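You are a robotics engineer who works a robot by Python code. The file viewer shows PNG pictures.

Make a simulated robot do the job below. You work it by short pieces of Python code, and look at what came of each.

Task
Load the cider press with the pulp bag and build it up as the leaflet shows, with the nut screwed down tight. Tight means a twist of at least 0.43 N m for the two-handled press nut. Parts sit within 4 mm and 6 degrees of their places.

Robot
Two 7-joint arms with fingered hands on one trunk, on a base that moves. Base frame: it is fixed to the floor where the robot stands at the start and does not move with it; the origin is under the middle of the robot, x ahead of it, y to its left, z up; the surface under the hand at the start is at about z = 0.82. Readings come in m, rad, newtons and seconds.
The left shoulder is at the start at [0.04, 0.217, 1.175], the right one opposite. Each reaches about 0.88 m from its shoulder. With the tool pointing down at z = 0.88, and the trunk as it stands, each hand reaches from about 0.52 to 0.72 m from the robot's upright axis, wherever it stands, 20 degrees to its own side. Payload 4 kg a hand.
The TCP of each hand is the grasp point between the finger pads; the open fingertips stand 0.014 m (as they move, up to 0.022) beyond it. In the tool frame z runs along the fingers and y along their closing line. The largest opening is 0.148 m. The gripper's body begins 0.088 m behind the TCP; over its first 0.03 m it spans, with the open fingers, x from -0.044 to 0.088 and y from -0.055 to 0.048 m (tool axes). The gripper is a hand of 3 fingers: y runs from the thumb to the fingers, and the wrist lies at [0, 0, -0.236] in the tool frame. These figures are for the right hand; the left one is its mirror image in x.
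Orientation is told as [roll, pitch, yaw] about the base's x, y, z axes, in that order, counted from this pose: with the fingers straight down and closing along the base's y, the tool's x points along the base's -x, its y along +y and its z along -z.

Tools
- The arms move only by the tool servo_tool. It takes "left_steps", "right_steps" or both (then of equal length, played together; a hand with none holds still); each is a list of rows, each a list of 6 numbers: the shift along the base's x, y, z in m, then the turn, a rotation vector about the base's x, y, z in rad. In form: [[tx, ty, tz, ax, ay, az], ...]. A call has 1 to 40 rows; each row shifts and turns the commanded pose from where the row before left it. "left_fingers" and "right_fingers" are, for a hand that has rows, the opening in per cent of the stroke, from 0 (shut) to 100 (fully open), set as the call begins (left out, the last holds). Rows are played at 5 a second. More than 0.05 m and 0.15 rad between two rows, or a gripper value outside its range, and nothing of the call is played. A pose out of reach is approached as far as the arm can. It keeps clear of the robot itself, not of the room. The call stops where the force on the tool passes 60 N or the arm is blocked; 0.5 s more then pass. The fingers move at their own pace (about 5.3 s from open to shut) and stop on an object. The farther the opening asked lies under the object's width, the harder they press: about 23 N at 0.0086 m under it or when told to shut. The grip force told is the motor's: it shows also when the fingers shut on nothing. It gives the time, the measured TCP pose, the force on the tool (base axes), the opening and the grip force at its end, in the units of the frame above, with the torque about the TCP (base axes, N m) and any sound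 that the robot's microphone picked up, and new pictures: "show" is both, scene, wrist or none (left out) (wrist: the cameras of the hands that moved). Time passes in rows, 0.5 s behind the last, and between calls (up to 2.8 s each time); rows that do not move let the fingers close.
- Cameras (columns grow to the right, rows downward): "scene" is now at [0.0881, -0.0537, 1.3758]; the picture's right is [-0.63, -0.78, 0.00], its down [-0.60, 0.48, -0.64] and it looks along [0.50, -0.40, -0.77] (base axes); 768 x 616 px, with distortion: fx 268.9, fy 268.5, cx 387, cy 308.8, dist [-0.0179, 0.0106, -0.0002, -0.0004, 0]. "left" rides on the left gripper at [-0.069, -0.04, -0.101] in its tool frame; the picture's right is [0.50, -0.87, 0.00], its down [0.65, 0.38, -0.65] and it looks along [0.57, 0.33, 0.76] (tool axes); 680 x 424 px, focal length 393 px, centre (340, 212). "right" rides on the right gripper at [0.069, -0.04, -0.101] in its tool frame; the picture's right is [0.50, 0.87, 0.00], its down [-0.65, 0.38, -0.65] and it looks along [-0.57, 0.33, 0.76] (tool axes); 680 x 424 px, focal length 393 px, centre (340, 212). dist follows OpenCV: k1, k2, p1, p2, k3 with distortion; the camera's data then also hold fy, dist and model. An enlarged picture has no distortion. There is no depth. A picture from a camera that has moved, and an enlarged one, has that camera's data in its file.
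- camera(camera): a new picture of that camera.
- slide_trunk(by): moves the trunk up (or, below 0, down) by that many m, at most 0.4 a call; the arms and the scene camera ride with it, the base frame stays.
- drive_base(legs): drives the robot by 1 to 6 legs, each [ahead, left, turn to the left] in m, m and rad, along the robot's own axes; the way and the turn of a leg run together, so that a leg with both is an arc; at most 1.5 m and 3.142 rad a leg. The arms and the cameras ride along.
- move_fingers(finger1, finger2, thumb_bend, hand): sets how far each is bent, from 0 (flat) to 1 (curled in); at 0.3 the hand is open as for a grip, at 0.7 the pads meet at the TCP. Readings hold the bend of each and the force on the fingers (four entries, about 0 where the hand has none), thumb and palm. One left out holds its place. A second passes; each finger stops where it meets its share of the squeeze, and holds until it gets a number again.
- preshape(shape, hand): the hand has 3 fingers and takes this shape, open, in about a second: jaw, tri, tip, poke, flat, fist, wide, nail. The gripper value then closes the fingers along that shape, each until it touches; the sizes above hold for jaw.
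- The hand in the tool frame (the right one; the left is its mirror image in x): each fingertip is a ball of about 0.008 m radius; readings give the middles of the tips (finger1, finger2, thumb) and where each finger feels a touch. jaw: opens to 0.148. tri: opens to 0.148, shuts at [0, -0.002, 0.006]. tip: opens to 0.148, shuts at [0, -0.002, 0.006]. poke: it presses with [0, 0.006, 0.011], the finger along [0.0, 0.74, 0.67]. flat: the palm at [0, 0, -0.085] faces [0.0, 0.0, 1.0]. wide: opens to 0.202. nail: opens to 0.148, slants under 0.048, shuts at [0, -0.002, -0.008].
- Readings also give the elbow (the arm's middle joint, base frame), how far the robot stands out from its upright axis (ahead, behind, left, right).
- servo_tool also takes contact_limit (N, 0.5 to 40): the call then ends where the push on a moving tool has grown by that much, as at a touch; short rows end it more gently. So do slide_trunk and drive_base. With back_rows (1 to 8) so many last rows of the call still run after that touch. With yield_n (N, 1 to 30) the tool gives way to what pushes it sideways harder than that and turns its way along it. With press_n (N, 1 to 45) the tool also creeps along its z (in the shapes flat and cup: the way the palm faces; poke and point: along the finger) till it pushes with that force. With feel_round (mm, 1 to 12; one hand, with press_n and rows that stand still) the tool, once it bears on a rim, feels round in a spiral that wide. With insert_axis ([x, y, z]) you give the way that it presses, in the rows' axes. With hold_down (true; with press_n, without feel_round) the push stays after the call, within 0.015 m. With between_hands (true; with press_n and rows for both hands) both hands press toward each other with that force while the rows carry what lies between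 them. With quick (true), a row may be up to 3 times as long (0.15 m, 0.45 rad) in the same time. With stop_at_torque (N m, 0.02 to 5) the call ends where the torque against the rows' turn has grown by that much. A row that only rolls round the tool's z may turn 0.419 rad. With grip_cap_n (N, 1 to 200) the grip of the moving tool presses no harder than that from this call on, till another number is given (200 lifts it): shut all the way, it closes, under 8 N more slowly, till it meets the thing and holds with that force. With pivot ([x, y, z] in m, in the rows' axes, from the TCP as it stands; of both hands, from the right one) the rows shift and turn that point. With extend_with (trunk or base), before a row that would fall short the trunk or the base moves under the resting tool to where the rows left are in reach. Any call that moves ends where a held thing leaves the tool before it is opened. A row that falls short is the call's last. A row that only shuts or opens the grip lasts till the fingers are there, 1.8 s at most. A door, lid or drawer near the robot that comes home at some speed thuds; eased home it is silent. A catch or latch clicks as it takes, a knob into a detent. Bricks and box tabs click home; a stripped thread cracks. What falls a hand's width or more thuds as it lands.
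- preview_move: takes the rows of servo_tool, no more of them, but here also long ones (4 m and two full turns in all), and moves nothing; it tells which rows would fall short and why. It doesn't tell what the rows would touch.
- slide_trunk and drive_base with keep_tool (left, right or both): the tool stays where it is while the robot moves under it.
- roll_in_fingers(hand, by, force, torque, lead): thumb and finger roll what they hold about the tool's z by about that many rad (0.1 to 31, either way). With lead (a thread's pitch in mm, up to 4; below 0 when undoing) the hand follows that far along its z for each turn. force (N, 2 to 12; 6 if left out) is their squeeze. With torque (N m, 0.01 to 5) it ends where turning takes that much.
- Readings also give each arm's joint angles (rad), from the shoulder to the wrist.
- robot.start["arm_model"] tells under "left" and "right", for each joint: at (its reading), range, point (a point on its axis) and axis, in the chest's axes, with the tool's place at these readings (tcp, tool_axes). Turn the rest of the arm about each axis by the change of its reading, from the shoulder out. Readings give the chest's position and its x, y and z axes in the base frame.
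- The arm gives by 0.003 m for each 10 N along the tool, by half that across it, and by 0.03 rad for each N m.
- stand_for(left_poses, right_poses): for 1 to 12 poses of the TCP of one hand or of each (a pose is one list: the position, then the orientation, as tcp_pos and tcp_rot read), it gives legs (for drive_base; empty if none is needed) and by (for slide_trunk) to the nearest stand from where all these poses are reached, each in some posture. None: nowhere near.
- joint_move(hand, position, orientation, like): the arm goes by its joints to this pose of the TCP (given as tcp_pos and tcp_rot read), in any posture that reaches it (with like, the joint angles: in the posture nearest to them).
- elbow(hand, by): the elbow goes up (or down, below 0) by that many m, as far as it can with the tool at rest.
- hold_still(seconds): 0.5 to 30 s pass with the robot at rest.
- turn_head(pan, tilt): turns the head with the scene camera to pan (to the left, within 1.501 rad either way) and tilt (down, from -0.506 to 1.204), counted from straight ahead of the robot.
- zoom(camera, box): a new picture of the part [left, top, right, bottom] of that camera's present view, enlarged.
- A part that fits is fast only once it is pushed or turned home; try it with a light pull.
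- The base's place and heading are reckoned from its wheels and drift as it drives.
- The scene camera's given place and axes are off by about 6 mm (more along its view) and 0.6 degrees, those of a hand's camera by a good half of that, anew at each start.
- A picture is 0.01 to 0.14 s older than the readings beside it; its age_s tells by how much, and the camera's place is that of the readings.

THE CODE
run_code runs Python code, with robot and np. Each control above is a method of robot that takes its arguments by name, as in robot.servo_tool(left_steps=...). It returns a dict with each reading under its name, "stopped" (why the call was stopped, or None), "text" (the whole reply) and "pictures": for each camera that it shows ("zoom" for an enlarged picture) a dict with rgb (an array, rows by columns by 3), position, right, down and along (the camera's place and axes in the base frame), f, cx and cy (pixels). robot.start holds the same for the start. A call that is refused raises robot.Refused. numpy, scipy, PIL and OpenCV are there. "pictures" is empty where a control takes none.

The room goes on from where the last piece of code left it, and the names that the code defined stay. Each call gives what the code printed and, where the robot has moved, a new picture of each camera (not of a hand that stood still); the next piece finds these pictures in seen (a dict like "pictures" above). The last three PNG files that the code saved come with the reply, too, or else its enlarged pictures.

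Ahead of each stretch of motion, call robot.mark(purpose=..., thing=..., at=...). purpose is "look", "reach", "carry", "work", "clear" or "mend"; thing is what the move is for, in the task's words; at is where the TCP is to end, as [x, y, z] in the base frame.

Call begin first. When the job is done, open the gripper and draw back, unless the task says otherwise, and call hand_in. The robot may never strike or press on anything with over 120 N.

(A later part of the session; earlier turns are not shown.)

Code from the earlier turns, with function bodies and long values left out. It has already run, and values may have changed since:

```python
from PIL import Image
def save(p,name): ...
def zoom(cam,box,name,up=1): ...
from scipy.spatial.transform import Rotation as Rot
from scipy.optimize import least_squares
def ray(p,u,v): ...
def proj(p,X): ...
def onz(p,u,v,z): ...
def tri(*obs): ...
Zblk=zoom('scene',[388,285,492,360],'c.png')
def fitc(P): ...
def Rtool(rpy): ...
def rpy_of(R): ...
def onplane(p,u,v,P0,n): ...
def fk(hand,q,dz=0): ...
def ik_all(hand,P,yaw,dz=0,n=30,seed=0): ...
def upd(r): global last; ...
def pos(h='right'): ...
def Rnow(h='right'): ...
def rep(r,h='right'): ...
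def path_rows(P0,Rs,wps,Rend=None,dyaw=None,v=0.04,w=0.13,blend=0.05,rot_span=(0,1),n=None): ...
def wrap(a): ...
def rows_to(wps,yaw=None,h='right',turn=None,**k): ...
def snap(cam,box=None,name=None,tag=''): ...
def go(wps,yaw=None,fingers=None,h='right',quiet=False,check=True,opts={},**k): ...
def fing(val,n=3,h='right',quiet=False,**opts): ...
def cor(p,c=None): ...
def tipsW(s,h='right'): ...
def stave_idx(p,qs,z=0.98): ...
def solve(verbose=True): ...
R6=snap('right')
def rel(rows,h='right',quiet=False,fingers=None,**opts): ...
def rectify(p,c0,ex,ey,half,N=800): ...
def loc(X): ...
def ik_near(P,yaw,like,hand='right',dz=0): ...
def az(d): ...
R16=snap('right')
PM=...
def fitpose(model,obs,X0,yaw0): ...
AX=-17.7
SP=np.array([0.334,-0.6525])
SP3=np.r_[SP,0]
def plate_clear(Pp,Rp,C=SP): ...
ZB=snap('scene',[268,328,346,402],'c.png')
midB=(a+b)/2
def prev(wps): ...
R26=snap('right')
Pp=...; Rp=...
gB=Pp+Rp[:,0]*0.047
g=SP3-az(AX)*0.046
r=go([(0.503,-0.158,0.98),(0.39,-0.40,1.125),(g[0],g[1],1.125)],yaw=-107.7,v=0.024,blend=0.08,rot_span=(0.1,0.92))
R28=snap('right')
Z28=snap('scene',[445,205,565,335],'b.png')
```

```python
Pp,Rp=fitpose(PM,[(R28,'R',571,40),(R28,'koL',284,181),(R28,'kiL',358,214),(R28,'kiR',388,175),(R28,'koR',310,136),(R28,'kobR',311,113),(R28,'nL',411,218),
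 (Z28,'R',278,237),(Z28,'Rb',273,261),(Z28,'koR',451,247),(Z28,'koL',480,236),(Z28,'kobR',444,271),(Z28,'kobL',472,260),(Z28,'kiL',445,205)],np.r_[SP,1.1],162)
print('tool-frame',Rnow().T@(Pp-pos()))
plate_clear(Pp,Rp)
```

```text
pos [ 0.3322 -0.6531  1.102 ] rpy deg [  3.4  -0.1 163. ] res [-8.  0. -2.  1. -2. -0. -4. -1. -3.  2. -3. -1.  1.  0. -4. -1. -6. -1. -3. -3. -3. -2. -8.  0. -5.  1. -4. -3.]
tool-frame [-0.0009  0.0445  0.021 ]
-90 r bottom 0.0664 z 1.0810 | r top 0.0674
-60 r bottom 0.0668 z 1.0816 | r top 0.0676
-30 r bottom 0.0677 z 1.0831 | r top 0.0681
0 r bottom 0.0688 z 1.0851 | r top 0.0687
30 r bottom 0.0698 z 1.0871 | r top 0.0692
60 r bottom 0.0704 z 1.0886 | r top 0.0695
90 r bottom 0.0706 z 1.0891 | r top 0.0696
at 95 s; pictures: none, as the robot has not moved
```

```python
def fitpose(model,obs,X0,yaw0,flat=False):
    obs=[(cor(p),k,u,v) for p,k,u,v in obs]
    def f(x):
        R=Rot.from_euler('xyz',x[3:]).as_matrix()
        return np.concatenate([proj(p,R@np.array(model[k])+x[:3])[0]-[u,v] for p,k,u,v in obs]+([x[3:5]*1e4] if flat else []))
    s=least_squares(f,np.r_[X0,0,0,np.radians(yaw0)],method='lm')
    print('pos',s.x[:3],'rpy deg',np.degrees(s.x[3:]).round(1),'res',s.fun.round(0)); return s.x[:3],Rot.from_euler('xyz',s.x[3:]).as_matrix()
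Pp,Rp=fitpose(PM,[(R28,'R',571,40),(R28,'koL',284,181),(R28,'kiL',358,214),(R28,'kiR',388,175),(R28,'koR',310,136),(R28,'kobR',311,113),(R28,'nL',411,218),
 (Z28,'R',278,237),(Z28,'Rb',273,261),(Z28,'koR',451,247),(Z28,'koL',480,236),(Z28,'kobR',444,271),(Z28,'kobL',472,260),(Z28,'kiL',445,205)],np.r_[SP,1.1],162)
plate_clear(Pp,Rp)
```

```text
pos [ 0.332  -0.6525  1.1027] rpy deg [  2.7  -0.2 163. ] res [-6. -0. -3.  1. -3. -0. -4. -0. -4.  2. -4. -2.  1.  0. -4. -2. -6. -2. -2. -4. -2. -3. -7. -0. -5.  0. -4. -4.]
-90 r bottom 0.0672 z 1.0825 | r top 0.0679
-60 r bottom 0.0676 z 1.0830 | r top 0.0683
-30 r bottom 0.0684 z 1.0843 | r top 0.0688
0 r bottom 0.0692 z 1.0859 | r top 0.0692
30 r bottom 0.0698 z 1.0875 | r top 0.0694
60 r bottom 0.0701 z 1.0886 | r top 0.0693
90 r bottom 0.0700 z 1.0889 | r top 0.0692
at 95 s; pictures: none, as the robot has not moved
```

```python
piv=[float(x) for x in Pp-pos()]; w=-0.015*az(163)
r=rel([(0.0004,-0.0001,-0.012,*w)]*3+[(0,0,-0.012),(0,0,-0.009)],contact_limit=3,pivot=piv)
R29=snap('right'); Z29=snap('scene',[445,225,550,335],'b.png')
```

```text
stopped: None | t 98.7
   tcp_pos [0.2914, -0.6403, 1.0682]
   tcp_rot [-0.002, 0.04, -1.878]
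   ft_force [0.6, -0.4, -1.1]
   moment [0.01, 0.01, 0.01]
   opening 0.0492
   gripper_force 7.1
   bend [0.64, 0.65, 0.44]
   finger forces [6.8, 6.7, 0.0, 0.0, 0.0, 0.0]
   fingertips [[0.0155, 0.0062, 0.0086], [-0.016, 0.0061, 0.01], [-0.0005, -0.0557, 0.0061]]
   joint angles [1.058, 1.735, -1.246, 1.597, -1.948, 1.649, 2.813]
   elbow [0.0173, -0.5823, 1.3543]
   trunk [-0.501, 0.005] [0.004, -0.0021, 1.3298]
  * right_touch [[0.0111, 0.0063, 0.0089], [-0.0086, 0.006, 0.0088], None]
  * right joints allow a turn about the tool's z of [0.175, -5.76]
at 99 s; pictures: scene, right, b.png
```

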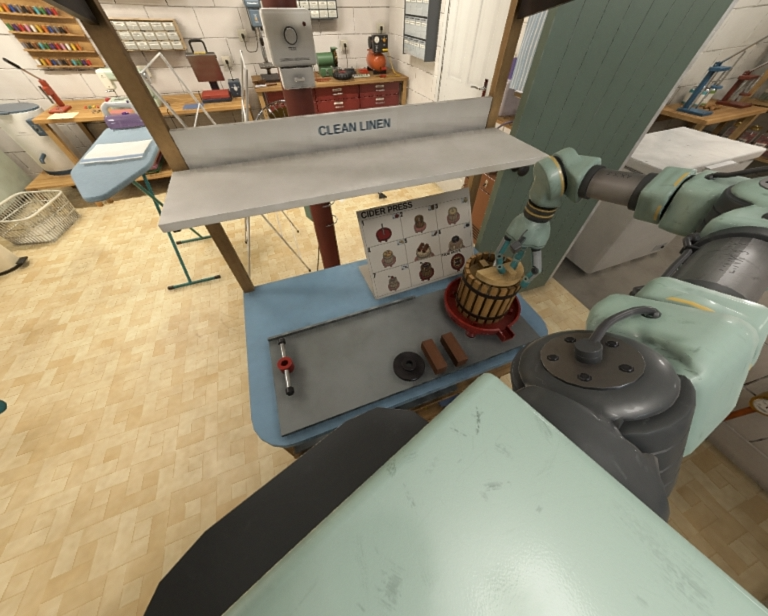

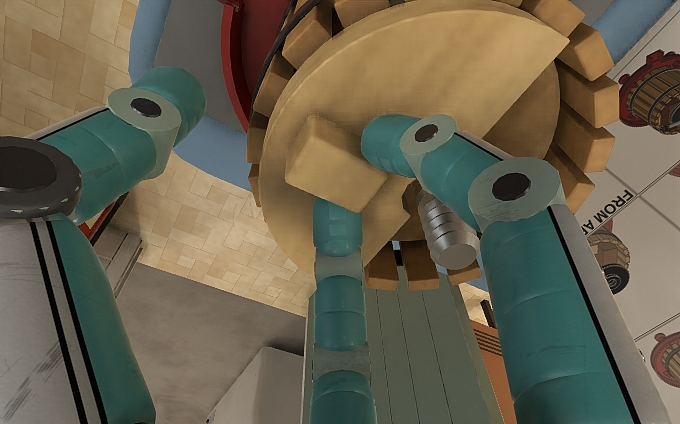

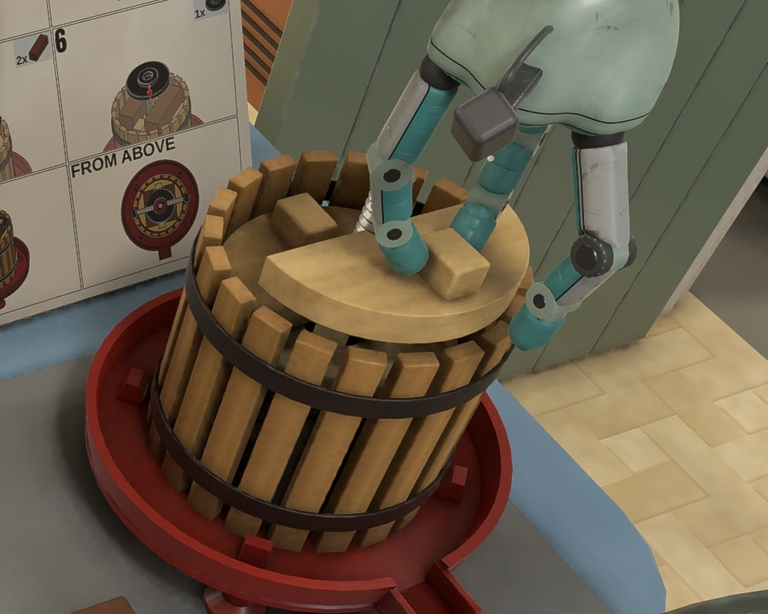

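```python
Pp,Rp=fitpose(PM,[(R29,'R',571,40),(R29,'koL',284,181),(R29,'kiL',358,214),(R29,'kiR',388,175),(R29,'koR',310,136),(R29,'kobR',311,113),(R29,'nL',411,218)],np.r_[SP,1.05],162)
print('sp hand',onz(cor(R29),458,256.5,1.0763))
print('basket hand',fitc([onz(cor(R29),*q,1.021) for q in [(590,52),(603,102),(599,151),(423,284),(381,283),(306,38),(272,87),(256,138),(360,3),(562,12)]]))
Pp2,Rp2=fitpose(PM,[(Z29,'R',266,256),(Z29,'Rb',260,282),(Z29,'koR',457,275),(Z29,'koL',490,263),(Z29,'kobR',447,301),(Z29,'kobL',479,289),(Z29,'kiL',451,227),(Z29,'nR',374,228)][:-1],np.r_[SP,1.05],162,flat=True)
zt=Pp[2]
print('arc scene',zt,fitc([onz(cor(Z29),*q,zt) for q in [(266,256),(300,285),(350,306),(400,315),(450,313),(495,297),(523,270),(528,245),(520,220),(507,204)]]))
print('basket scene',fitc([onz(cor(Z29),*q,1.021) for q in [(211,228),(216,259),(236,292),(271,322),(316,345),(367,358),(417,360),(462,353),(496,335),(222,201),(245,179),(278,164),(319,157),(450,191)]]))
```

```text
pos [ 0.3324 -0.6492  1.0469] rpy deg [  0.3  -1.4 161.8] res [-1.  1. -0.  1. -0.  0.  0.  0.  0.  1. -1. -3.  2.  0.]
sp hand [ 0.3371 -0.6521  1.0763]
basket hand (array([ 0.336 , -0.6533]), np.float64(0.0772), 0.00044)
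pos [ 0.3324 -0.6555  1.0426] rpy deg [  0.   -0.  163.7] res [ 2.  0. -1. -0.  2. -2.  1. -0. -2.  1. -1.  2. -0. -2.  0. -0.]
arc scene 1.046874963523921 (array([ 0.3317, -0.6503]), np.float64(0.0689), 0.00073)
basket scene (array([ 0.3339, -0.653 ]), np.float64(0.0765), 0.00038)
at 99 s; pictures: none, as the robot has not moved
```

```python
r=rel([(0.0018,-0.0022,-0.002),(0,0,-0.003),(0,0,-0.003),(0,0,-0.003)]+[(0,0,-0.005)]*4+[(0,0,-0.003)]*6+[(0,0,-0.002)]*4,contact_limit=3)
R30=snap('right'); Z30=snap('scene',[445,225,550,335],'b.png')
```

```text
stopped: stopped in row 6 (right hand): the force on the tool changed by as much as was asked; the commanded pose now lies on the row's line, as far along as the tool got | t 100.4
   tcp_pos [0.293, -0.6416, 1.0579]
   tcp_rot [-0.002, 0.043, -1.878]
   ft_force [0.2, -0.3, -0.1]
   moment [0.02, -0.03, -0.04]
   opening 0.0496
   gripper_force 7.1
   bend [0.64, 0.64, 0.44]
   finger forces [6.7, 6.9, 0.1, 0.0, 0.0, 0.1]
   fingertips [[0.0155, 0.0062, 0.0086], [-0.016, 0.0061, 0.01], [-0.0005, -0.0557, 0.0061]]
   joint angles [1.045, 1.724, -1.262, 1.578, -1.932, 1.614, 2.817]
   elbow [0.0174, -0.58, 1.351]
   trunk [-0.5, 0.005] [0.0038, -0.0022, 1.3298]
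  * right_touch [[0.0101, 0.0059, 0.0088], [-0.0097, 0.0066, 0.0084], None]
  * right joints allow a turn about the tool's z of [0.175, -5.76]
  * stopped in row 6 (right hand) the force on the tool changed by as much as was asked; the commanded pose now lies on the row's line, as far along as the tool got
at 100 s; pictures: scene, right, b.png
```

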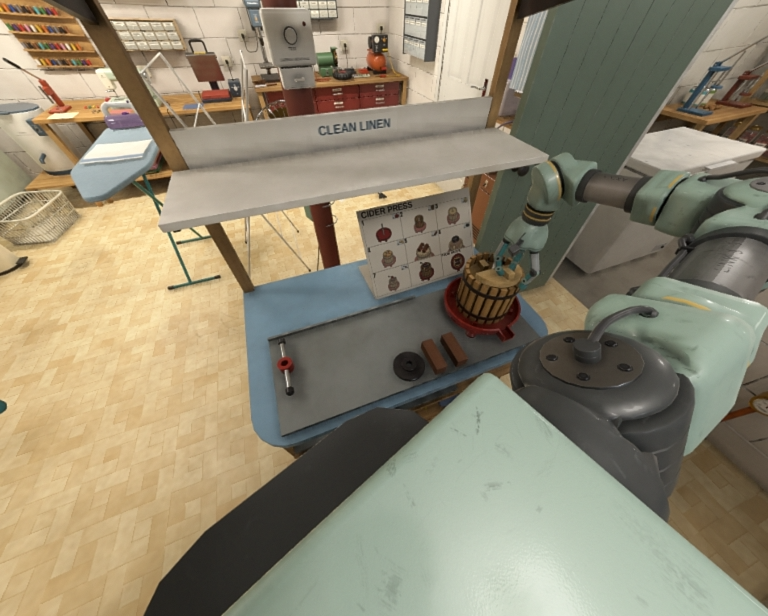

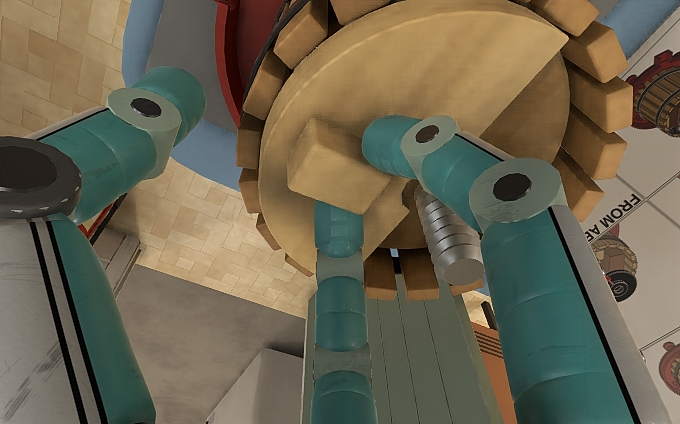

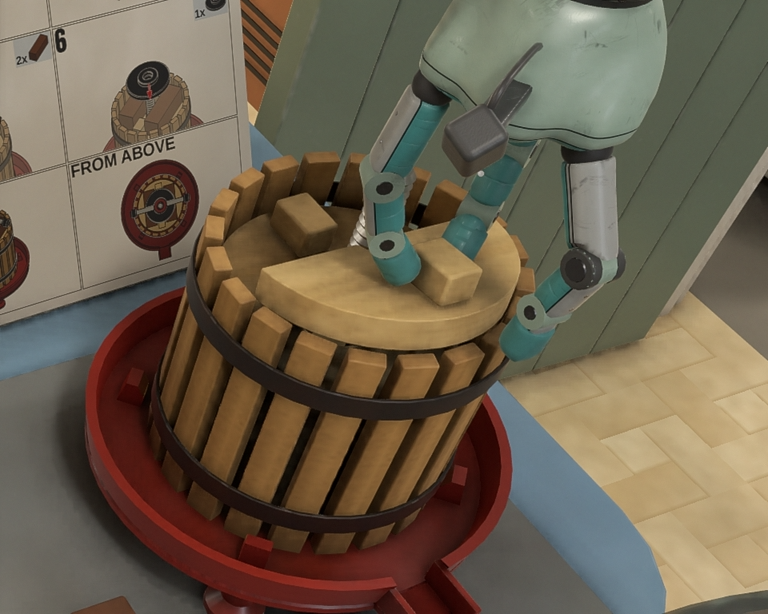

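```python
Pp,Rp=fitpose(PM,[(R30,'R',570,36),(R30,'koL',286,186),(R30,'kiL',361,216),(R30,'kiR',391,177),(R30,'koR',312,140),(R30,'kobR',312,117),(R30,'nL',411,214)],np.r_[SP,1.05],162)
print('sp hand',onz(cor(R30),465,272,1.0763))
print('basket hand',fitc([onz(cor(R30),*q,1.021) for q in [(603,51),(616,104),(610,157),(423,293),(380,293),(300,37),(265,88),(248,142),(250,191),(573,12)]]))
p=snap('right',[380,160,500,300],'a.png'); p=snap('right',[225,0,465,300],'b.png')
```

```text
pos [ 0.3345 -0.6521  1.0362] rpy deg [ -0.3  -4.5 162.5] res [-1.  1.  0.  1. -0. -1. -0. -0.  1.  2. -2. -5.  3.  1.]
sp hand [ 0.338  -0.6535  1.0763]
basket hand (array([ 0.3359, -0.6543]), np.float64(0.0772), 0.00031)
at 100 s; pictures: a.png, b.png
```

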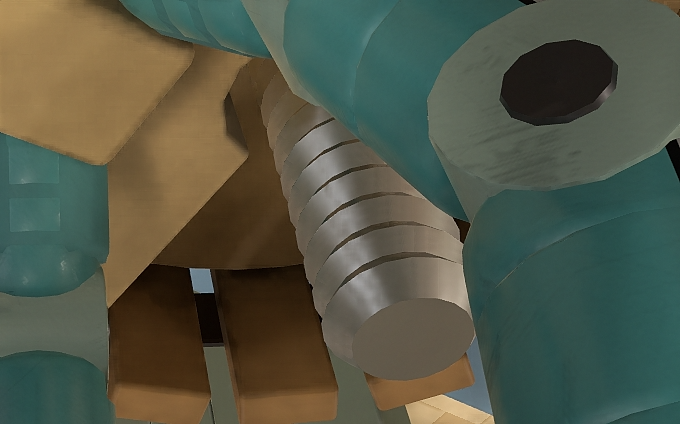

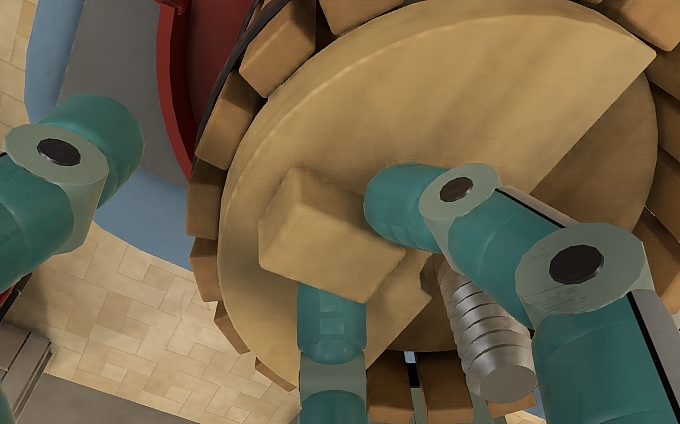

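```python
r=rel([(0.0014,-0.0006,0.001),(0.0014,-0.0006,0),(0,0,-0.002),(0,0,-0.003)]+[(0,0,-0.005)]*4+[(-0.0003,0,-0.003)]*2+[(0,0,-0.003)]*2+[(0,0,-0.002)]*5,contact_limit=3)
R31=snap('right'); Z31=snap('scene',[445,225,550,335],'b.png')
```

```text
stopped: stopped in row 17 (right hand): the force on the tool changed by as much as was asked; the commanded pose now lies on the row's line, as far along as the tool got | t 104.6
   tcp_pos [0.2958, -0.643, 1.0146]
   tcp_rot [-0.001, 0.042, -1.879]
   ft_force [-0.5, 0.5, 0.5]
   moment [-0.05, -0.01, 0.0]
   opening 0.0492
   gripper_force 6.9
   bend [0.64, 0.65, 0.44]
   finger forces [7.4, 7.0, 0.0, 0.0, 0.0, 0.0]
   fingertips [[0.0173, 0.0051, 0.0088], [-0.0144, 0.0044, 0.0075], [-0.0005, -0.0557, 0.0061]]
   joint angles [1.0, 1.684, -1.344, 1.541, -1.869, 1.45, 2.868]
   elbow [0.0341, -0.5809, 1.3398]
   trunk [-0.5, 0.005] [0.0038, -0.0018, 1.3298]
  * right_touch [[0.0117, 0.0056, 0.0085], [-0.0093, 0.0065, 0.0087], None]
  * right joints allow a turn about the tool's z of [0.0, -5.76]
  * stopped in row 17 (right hand) the force on the tool changed by as much as was asked; the commanded pose now lies on the row's line, as far along as the tool got
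at 105 s; pictures: scene, right, b.png
```

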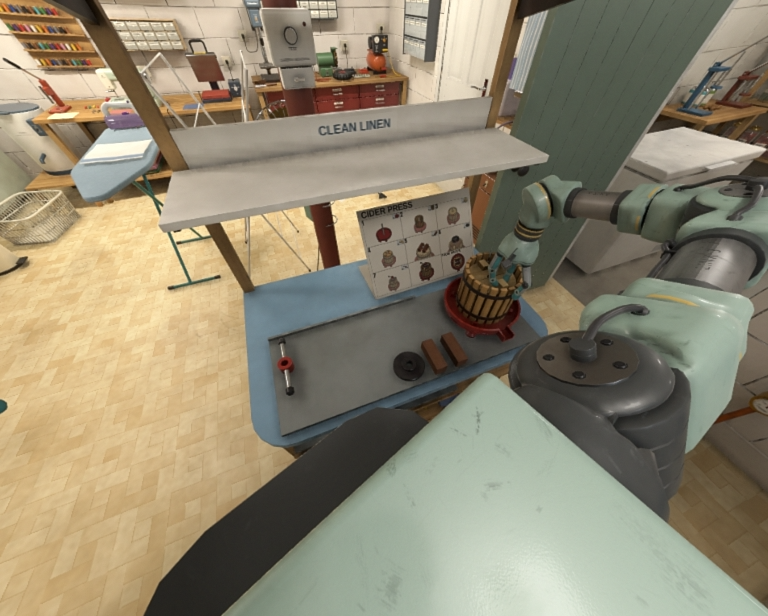

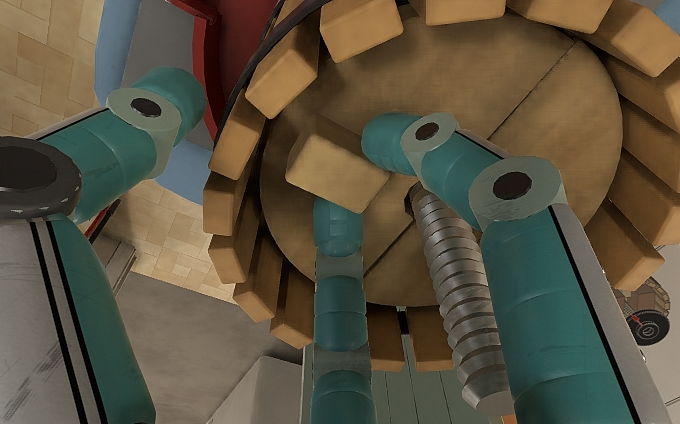

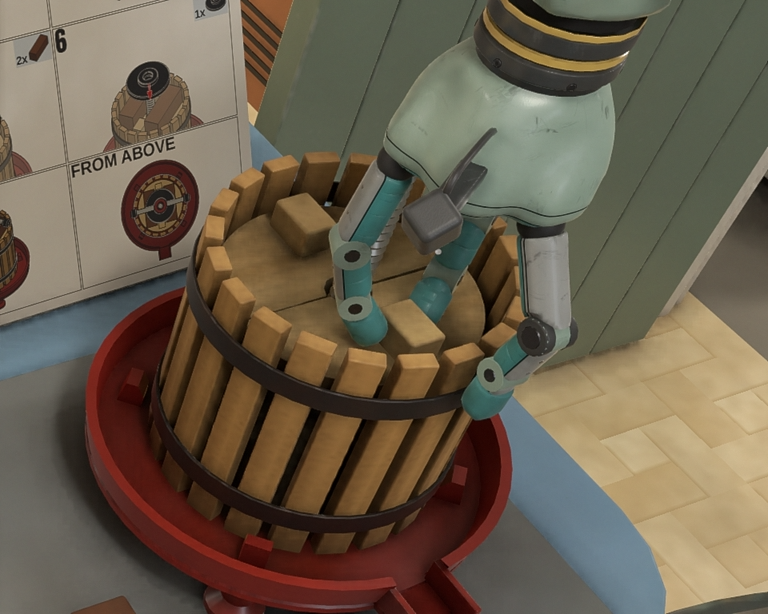

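```python
robot.mark(purpose='clear',thing='second half plate',at=[0.296,-0.643,1.11])
r=upd(robot.move_fingers(finger1=0.56,finger2=0.56,hand='right')); rep(r)
R32=snap('right'); ZK=snap('scene',[390,322,480,392],'b.png')
```

```text
stopped: None | t 105.9
   tcp_pos [0.296, -0.6433, 1.0146]
   tcp_rot [-0.001, 0.042, -1.879]
   ft_force [-0.1, -0.1, 0.2]
   moment [0.0, -0.02, 0.0]
   opening 0.0631
   gripper_force 0.0
   bend [0.56, 0.56, 0.44]
   finger forces [0.0, 0.1, 0.0, 0.1, 0.0, 0.1]
   fingertips [[0.0286, 0.0161, 0.0054], [-0.0285, 0.0172, 0.006], [-0.0005, -0.0557, 0.0061]]
   joint angles [1.0, 1.684, -1.344, 1.541, -1.869, 1.45, 2.868]
   elbow [0.0341, -0.5809, 1.3398]
   trunk [-0.5, 0.005] [0.004, -0.0019, 1.3298]
  * left_mean force [-0.16, 0.14, -0.21]
  * right_mean force [-0.31, 0.09, 0.08]
at 106 s; pictures: scene, right, b.png
```

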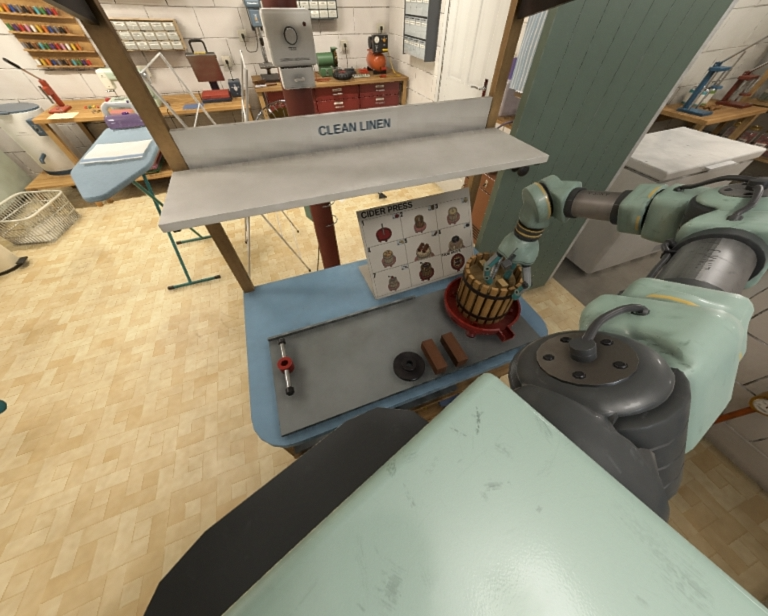

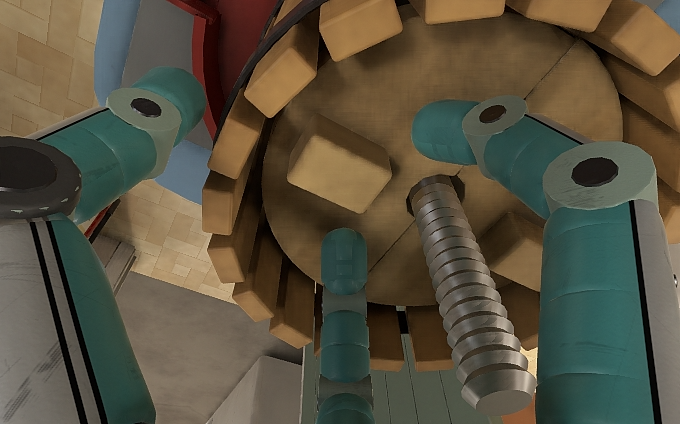

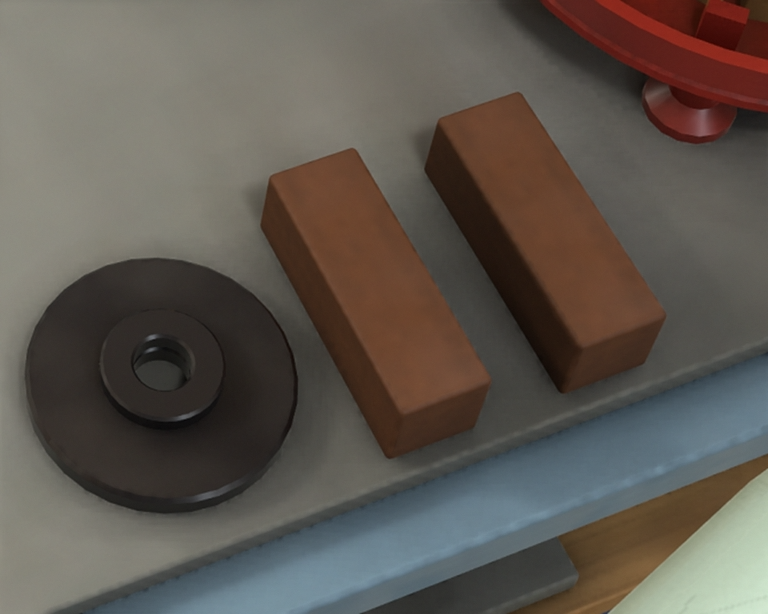

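```python
a=onz(cor(R32),576,40,0.9935); b=onz(cor(R32),369,271,0.9935); print('seam',a,b,np.degrees(np.arctan2(*(a-b)[1::-1]))-90)
BL,BW,BH=0.0487,0.0167,0.032
BM={'fL':(BL,BW,0),'fR':(BL,-BW,0),'nL':(-BL,BW,0),'nR':(-BL,-BW,0),'fLb':(BL,BW,-BH),'fRb':(BL,-BW,-BH),'nLb':(-BL,BW,-BH),'nRb':(-BL,-BW,-BH)}
B1,RB1=fitpose(BM,[(ZK,'fL',270,177),(ZK,'fR',355,147),(ZK,'nL',402,416),(ZK,'nR',491,381),(ZK,'fLb',260,227),(ZK,'nLb',388,459),(ZK,'nRb',473,428),
 (Zblk,'fL',294,200),(Zblk,'nL',436,425),(Zblk,'nR',527,391),(Zblk,'fR',382,174)],[0.3,-0.41,0.865],-18,flat=True)
B2,RB2=fitpose(BM,[(ZK,'fL',438,120),(ZK,'fR',520,91),(ZK,'nL',581,348),(ZK,'nR',666,314),(ZK,'fLb',424,171),(ZK,'nLb',562,394),(ZK,'nRb',643,363),
 (Zblk,'fL',465,148),(Zblk,'nL',619,362),(Zblk,'nR',704,330),(Zblk,'fR',548,123)],[0.29,-0.47,0.865],-18,flat=True)
for qs in ([(270,177),(355,147),(402,416),(491,381)],[(438,120),(520,91),(581,348),(666,314)]):
    P=np.array([onz(cor(ZK),*q,0.8655) for q in qs]); print(P.mean(0),np.linalg.norm(P[0]-P[2]),np.linalg.norm(P[0]-P[1]))
g=P.mean(0)+az(72.3)*0.008
robot.mark(purpose='reach',thing='first block',at=[float(g[0]),float(g[1]),0.864])
r=go([(0.295,-0.643,1.12),(g[0],g[1],1.11),(g[0],g[1],0.915)],yaw=-17.6,v=0.028,rot_span=(0.17,0.8),blend=[0.03,0.06])
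R33=snap('right'); Z33=snap('scene',[445,225,550,335],'b.png')
```

```text
seam [ 0.3592 -0.5881  0.9935] [ 0.3229 -0.6995  0.9935] -18.057314802539594
pos [ 0.3028 -0.4098  0.8629] rpy deg [  0.    0.  -18.2] res [-1. -1. -0. -0. -1. -1.  1.  1. -1. -3. -1.  1.  2. -1.  0.  1. -0.  1.  2.  3. -1.  0.  0.  0.]
pos [ 0.2828 -0.474   0.8612] rpy deg [  0.    0.  -18.1] res [-1. -1. -0. -0. -1. -0.  1.  1. -1. -3. -1. -0.  2. -1. -0.  1. -1.  1.  3.  2. -1.  1.  0.  0.]
[ 0.3018 -0.4084  0.8655] 0.09676126815326636 0.03318826414239902
[ 0.2815 -0.4714  0.8655] 0.09633505530256403 0.0333186246883997
stopped: None | t 110.7
   tcp_pos [0.2826, -0.4604, 0.9155]
   tcp_rot [-0.001, -0.002, -0.307]
   ft_force [0.1, -0.1, 0.0]
   moment [0.0, 0.01, 0.0]
   opening 0.0637
   gripper_force 0.1
   bend [0.56, 0.56, 0.44]
   finger forces [0.0, 0.0, 0.1, 0.0, 0.0, 0.0]
   fingertips [[0.029, 0.0176, 0.0059], [-0.0285, 0.0172, 0.006], [-0.0005, -0.0557, 0.0061]]
   joint angles [0.707, 1.531, -1.333, 2.08, -2.283, 1.234, 2.183]
   elbow [0.075, -0.5792, 1.3001]
   trunk [-0.5, 0.005] [0.0044, -0.0004, 1.3282]
  * right joints allow a turn about the tool's z of [0.698, -5.061]
at 111 s; pictures: scene, right, b.png
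```

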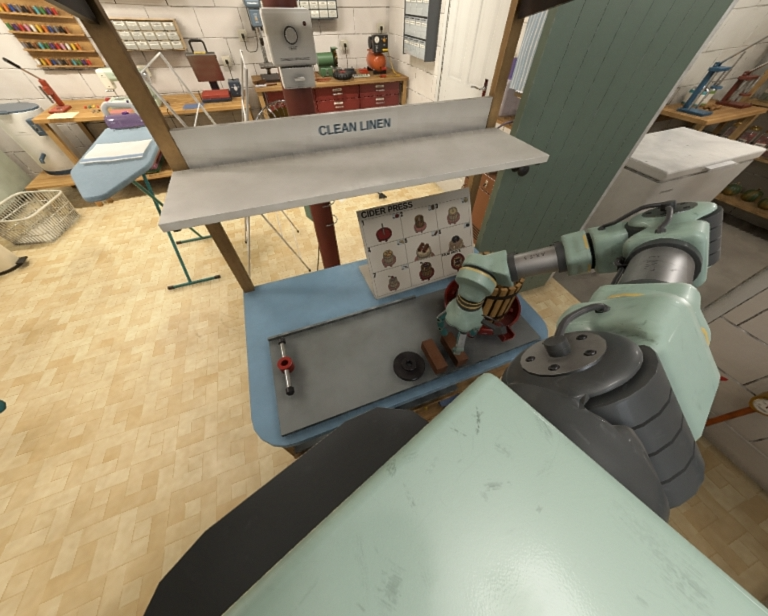

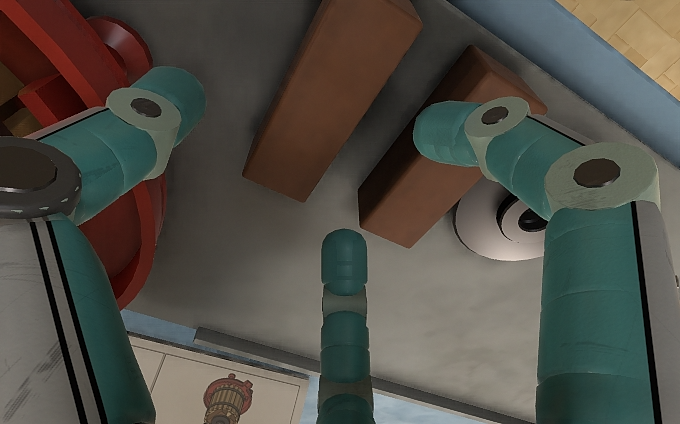

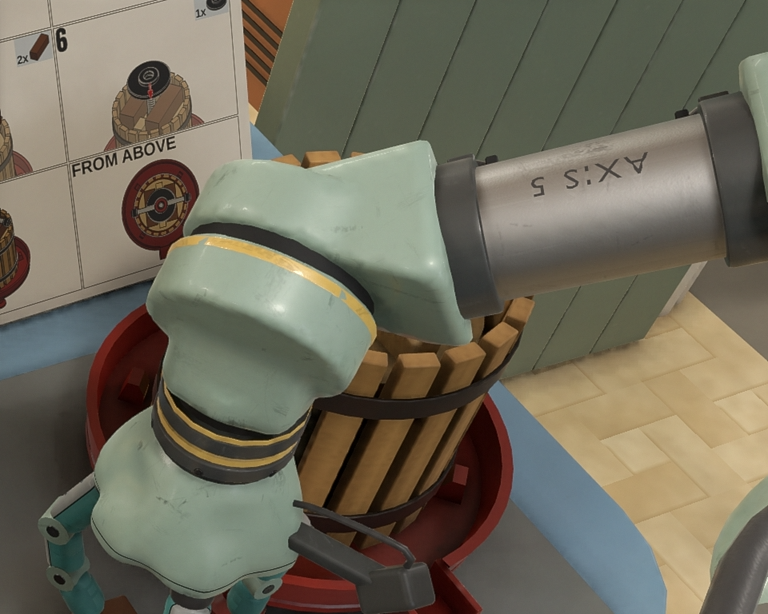

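```python
B2,RB2=fitpose(BM,[(ZK,'fL',438,120),(ZK,'fR',520,91),(ZK,'nL',581,348),(ZK,'nR',666,314),(ZK,'fLb',424,171),(ZK,'nLb',562,394),(ZK,'nRb',643,363),
 (R33,'fR',242,175),(R33,'fL',303,204),(R33,'nL',424,25)],[0.29,-0.47,0.865],-18,flat=True)
fitpose(BM,[(R33,'fR',242,175),(R33,'fL',303,204),(R33,'nL',424,25)],[0.29,-0.47,0.865],-18,flat=True)
B1,RB1=fitpose(BM,[(ZK,'fL',270,177),(ZK,'fR',355,147),(ZK,'nL',402,416),(ZK,'nR',491,381),(ZK,'fLb',260,227),(ZK,'nLb',388,459),(ZK,'nRb',473,428),
 (R33,'fR',360,227),(R33,'fL',410,249),(R33,'nL',548,110),(R33,'fRb',358,190),(R33,'nRb',471,44)],[0.3,-0.41,0.865],-18,flat=True)
g=B2+RB2[:,1]*0.008; print(g)
```

```text
pos [ 0.2813 -0.4702  0.867 ] rpy deg [ -0.    0.  -18.1] res [-2. -2. -1. -1. -1.  1.  2.  2. -2. -4. -2.  1.  2.  0. -3.  1. -0. -1.  1. -4. -0.  0.]
pos [ 0.2832 -0.4695  0.8645] rpy deg [  0.   -0.  -18.4] res [-1.  1.  1. -1.  0.  0.  0. -0.]
pos [ 0.3018 -0.4077  0.8667] rpy deg [  0.    0.  -18.2] res [-3. -2. -1. -1. -2. -0.  1.  1. -2. -3. -2.  2.  2. -1. -2. -0. -1. -0.  3. -3. -2. -1. -0. -4.  0.  0.]
[ 0.2838 -0.4626  0.867 ]
at 111 s; pictures: none, as the robot has not moved
```

```python
r=go([(0.285,-0.462,0.8655)],yaw=-18.2,v=0.012,fingers=50)
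r=fing(15,n=4,grip_cap_n=10)
R34=snap('right')
```

```text
stopped: None | t 112.6
   tcp_pos [0.2857, -0.4646, 0.8648]
   tcp_rot [0.0, 0.003, -0.317]
   ft_force [-0.4, 0.2, -0.6]
   moment [0.0, -0.01, -0.02]
   opening 0.0741
   gripper_force 0.1
   bend [0.5, 0.5, 0.5]
   finger forces [0.0, 0.1, 0.0, 0.0, 0.1, 0.0]
   fingertips [[0.0397, 0.0228, 0.0063], [-0.039, 0.0228, 0.0057], [-0.0003, -0.0453, 0.0055]]
   joint angles [0.635, 1.443, -1.367, 1.965, -2.316, 1.126, 2.231]
   elbow [0.09, -0.5748, 1.272]
   trunk [-0.5, 0.005] [0.0044, -0.0003, 1.3282]
  * right joints allow a turn about the tool's z of [0.698, -5.236]
stopped: None | t 114.6
   tcp_pos [0.2857, -0.4645, 0.8643]
   tcp_rot [0.0, 0.003, -0.317]
   ft_force [0.5, -0.1, 0.2]
   moment [0.0, 0.01, -0.01]
   opening 0.0389
   gripper_force 9.8
   bend [0.63, 0.63, 0.59]
   finger forces [6.4, 5.7, 0.0, 0.0, 12.0, 0.0]
   fingertips [[0.0171, 0.0148, 0.0039], [-0.0177, 0.0148, 0.0041], [0.0003, -0.0299, 0.0069]]
   joint angles [0.634, 1.443, -1.367, 1.965, -2.316, 1.126, 2.231]
   elbow [0.09, -0.5748, 1.272]
   trunk [-0.5, 0.005] [0.0044, -0.0004, 1.3282]
  * left_mean force [0.05, -0.11, -0.07]
  * right_mean force [0.05, -0.14, 0.16]
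  * right_touch [[0.0177, 0.0097, 0.0044], [-0.0177, 0.009, 0.0035], [0.0004, -0.0242, 0.0055]]
  * right joints allow a turn about the tool's z of [0.698, -5.236]
at 115 s; pictures: scene, right
```

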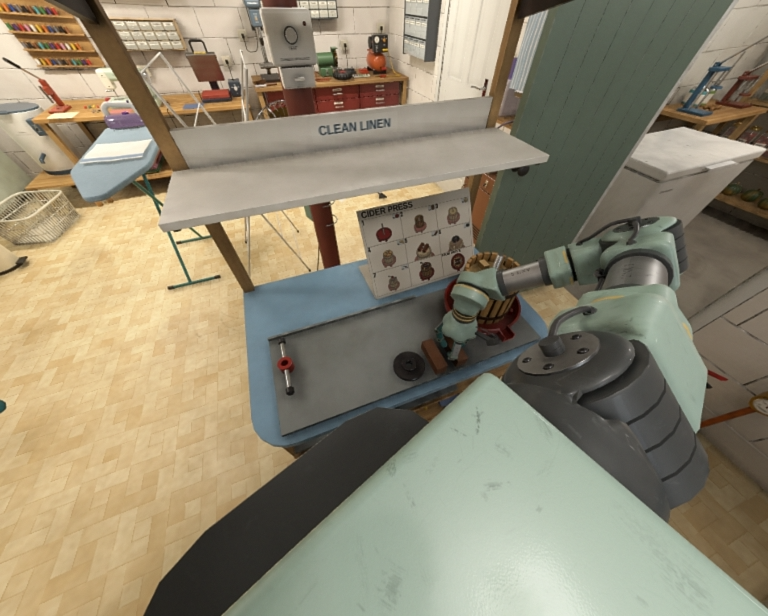

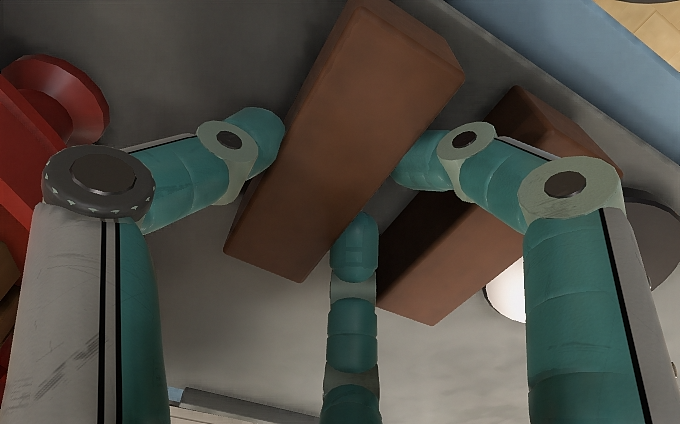

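```python
Bp,Rb=fitpose(BM,[(R34,'fR',222,252),(R34,'fL',301,284),(R34,'nL',466,79),(R34,'nR',360,6)],[0.29,-0.47,0.865],-18)
Bt=Rnow().T@(Bp-pos()); print('tool',Bt)
SP=np.array([0.3348,-0.653]); SP3=np.r_[SP,0]; AX=-17.9
g=SP3+az(AX-90)*(0.031-0.0074)
robot.mark(purpose='carry',thing='first block',at=[float(g[0]),float(g[1]),1.025])
r=go([(0.286,-0.467,1.125),(g[0],g[1],1.125),(g[0],g[1],1.095)],yaw=AX,v=0.026,blend=[0.09,0.015])
R35=snap('right'); Z35=snap('scene',[445,205,565,335],'b.png')
```

```text
pos [ 0.2843 -0.4678  0.8652] rpy deg [  3.2  -0.6 -18.9] res [ 0. -0. -0.  0.  0. -1. -0.  1.]
tool [ 0.0004 -0.0036 -0.0009]
stopped: None | t 119.3
   tcp_pos [0.3256, -0.6761, 1.0958]
   tcp_rot [0.0, 0.003, -0.317]
   ft_force [0.3, -0.7, -0.8]
   moment [0.02, -0.01, -0.01]
   opening 0.0397
   gripper_force 9.6
   bend [0.63, 0.62, 0.58]
   finger forces [7.5, 6.1, 0.0, 0.0, 13.7, 0.0]
   fingertips [[0.0165, 0.0143, 0.004], [-0.0194, 0.0132, 0.0038], [-0.0001, -0.0306, 0.0065]]
   joint angles [0.874, 1.609, -0.899, 1.374, -2.143, 1.883, 1.056]
   elbow [0.0595, -0.5817, 1.3385]
   trunk [-0.5, 0.005] [0.0047, -0.002, 1.3297]
  * right_touch [[0.0184, 0.0079, 0.0038], [-0.0195, 0.0067, 0.0043], [-0.0001, -0.0258, 0.0054]]
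  * right joints allow a turn about the tool's z of [1.92, -4.014]
at 119 s; pictures: scene, right, b.png
```

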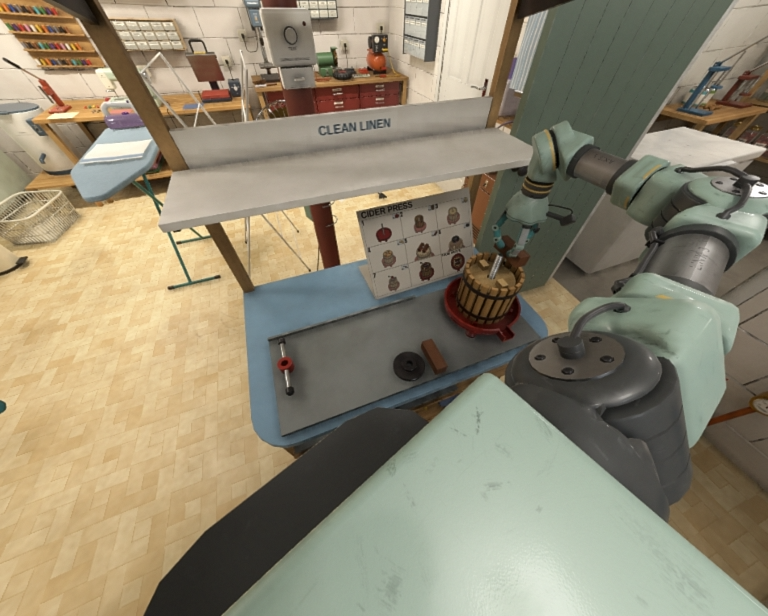

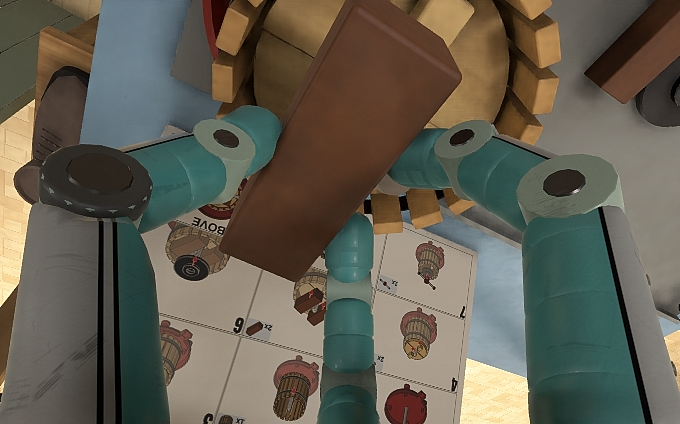

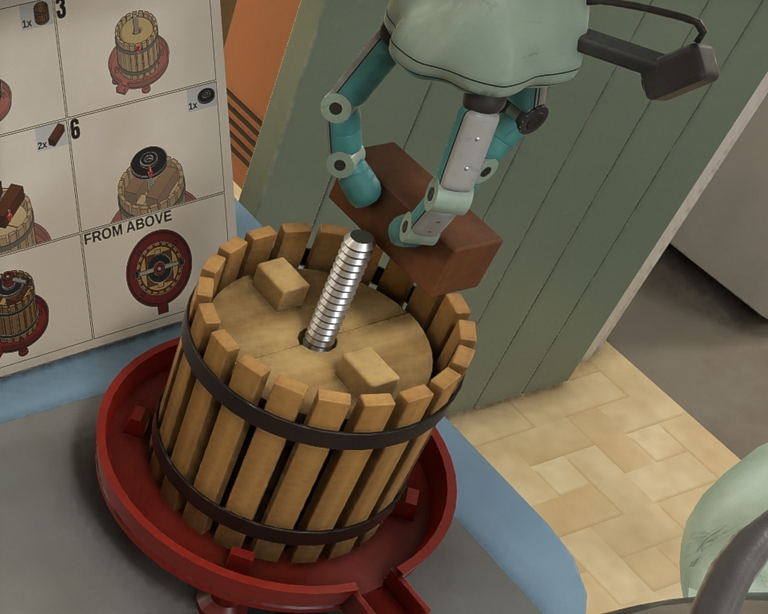

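```python
from PIL import ImageDraw
def overlay(p,name,extra=[],c=None,up=2):
    q=cor(p,c); im=Image.fromarray(p['rgb']).resize((p['rgb'].shape[1]*up,p['rgb'].shape[0]*up),Image.LANCZOS); d=ImageDraw.Draw(im)
    for X,r_ in [(X,0.008) for X in tipsW(p['state'])]+extra:
        u,v=proj(q,X)[0]*up; r=r_*p['f']/((X-q['position'])@q['along'])*up
        d.ellipse([u-r,v-r,u+r,v+r],outline=(255,255,0)); d.point([u,v],fill=(255,0,0))
    im.save(name)
for p in [R6,R16,R29,R34,R35]:
    s=p['state']; R=Rtool(s['right_tcp_rot']); print(R.T@(p['position']-s['right_tcp_pos']),R.T@p['along'],R.T@p['right'])
overlay(R16,'a.png'); overlay(R35,'b.png',[(np.r_[SP,1.0763],0.0065)]); overlay(Z35,'c.png',[(np.r_[SP,1.0763],0.0065)],up=1)
```

```text
[ 0.0678 -0.0391 -0.1009] [-0.5657  0.3281  0.7565] [ 0.5     0.866  -0.0017]
[ 0.0665 -0.0415 -0.0995] [-0.5645  0.3282  0.7574] [ 0.5017  0.865  -0.001 ]
[ 0.0713 -0.0404 -0.1007] [-0.5648  0.3266  0.7578] [ 0.4994  0.8664 -0.0012]
[ 0.069  -0.0378 -0.1023] [-0.5653  0.3279  0.7569] [ 0.5015  0.8651 -0.0004]
[ 0.0669 -0.0383 -0.1008] [-0.5674  0.3274  0.7556] [0.5006 0.8657 0.0008]
at 119 s; pictures: a.png, b.png, c.png
```

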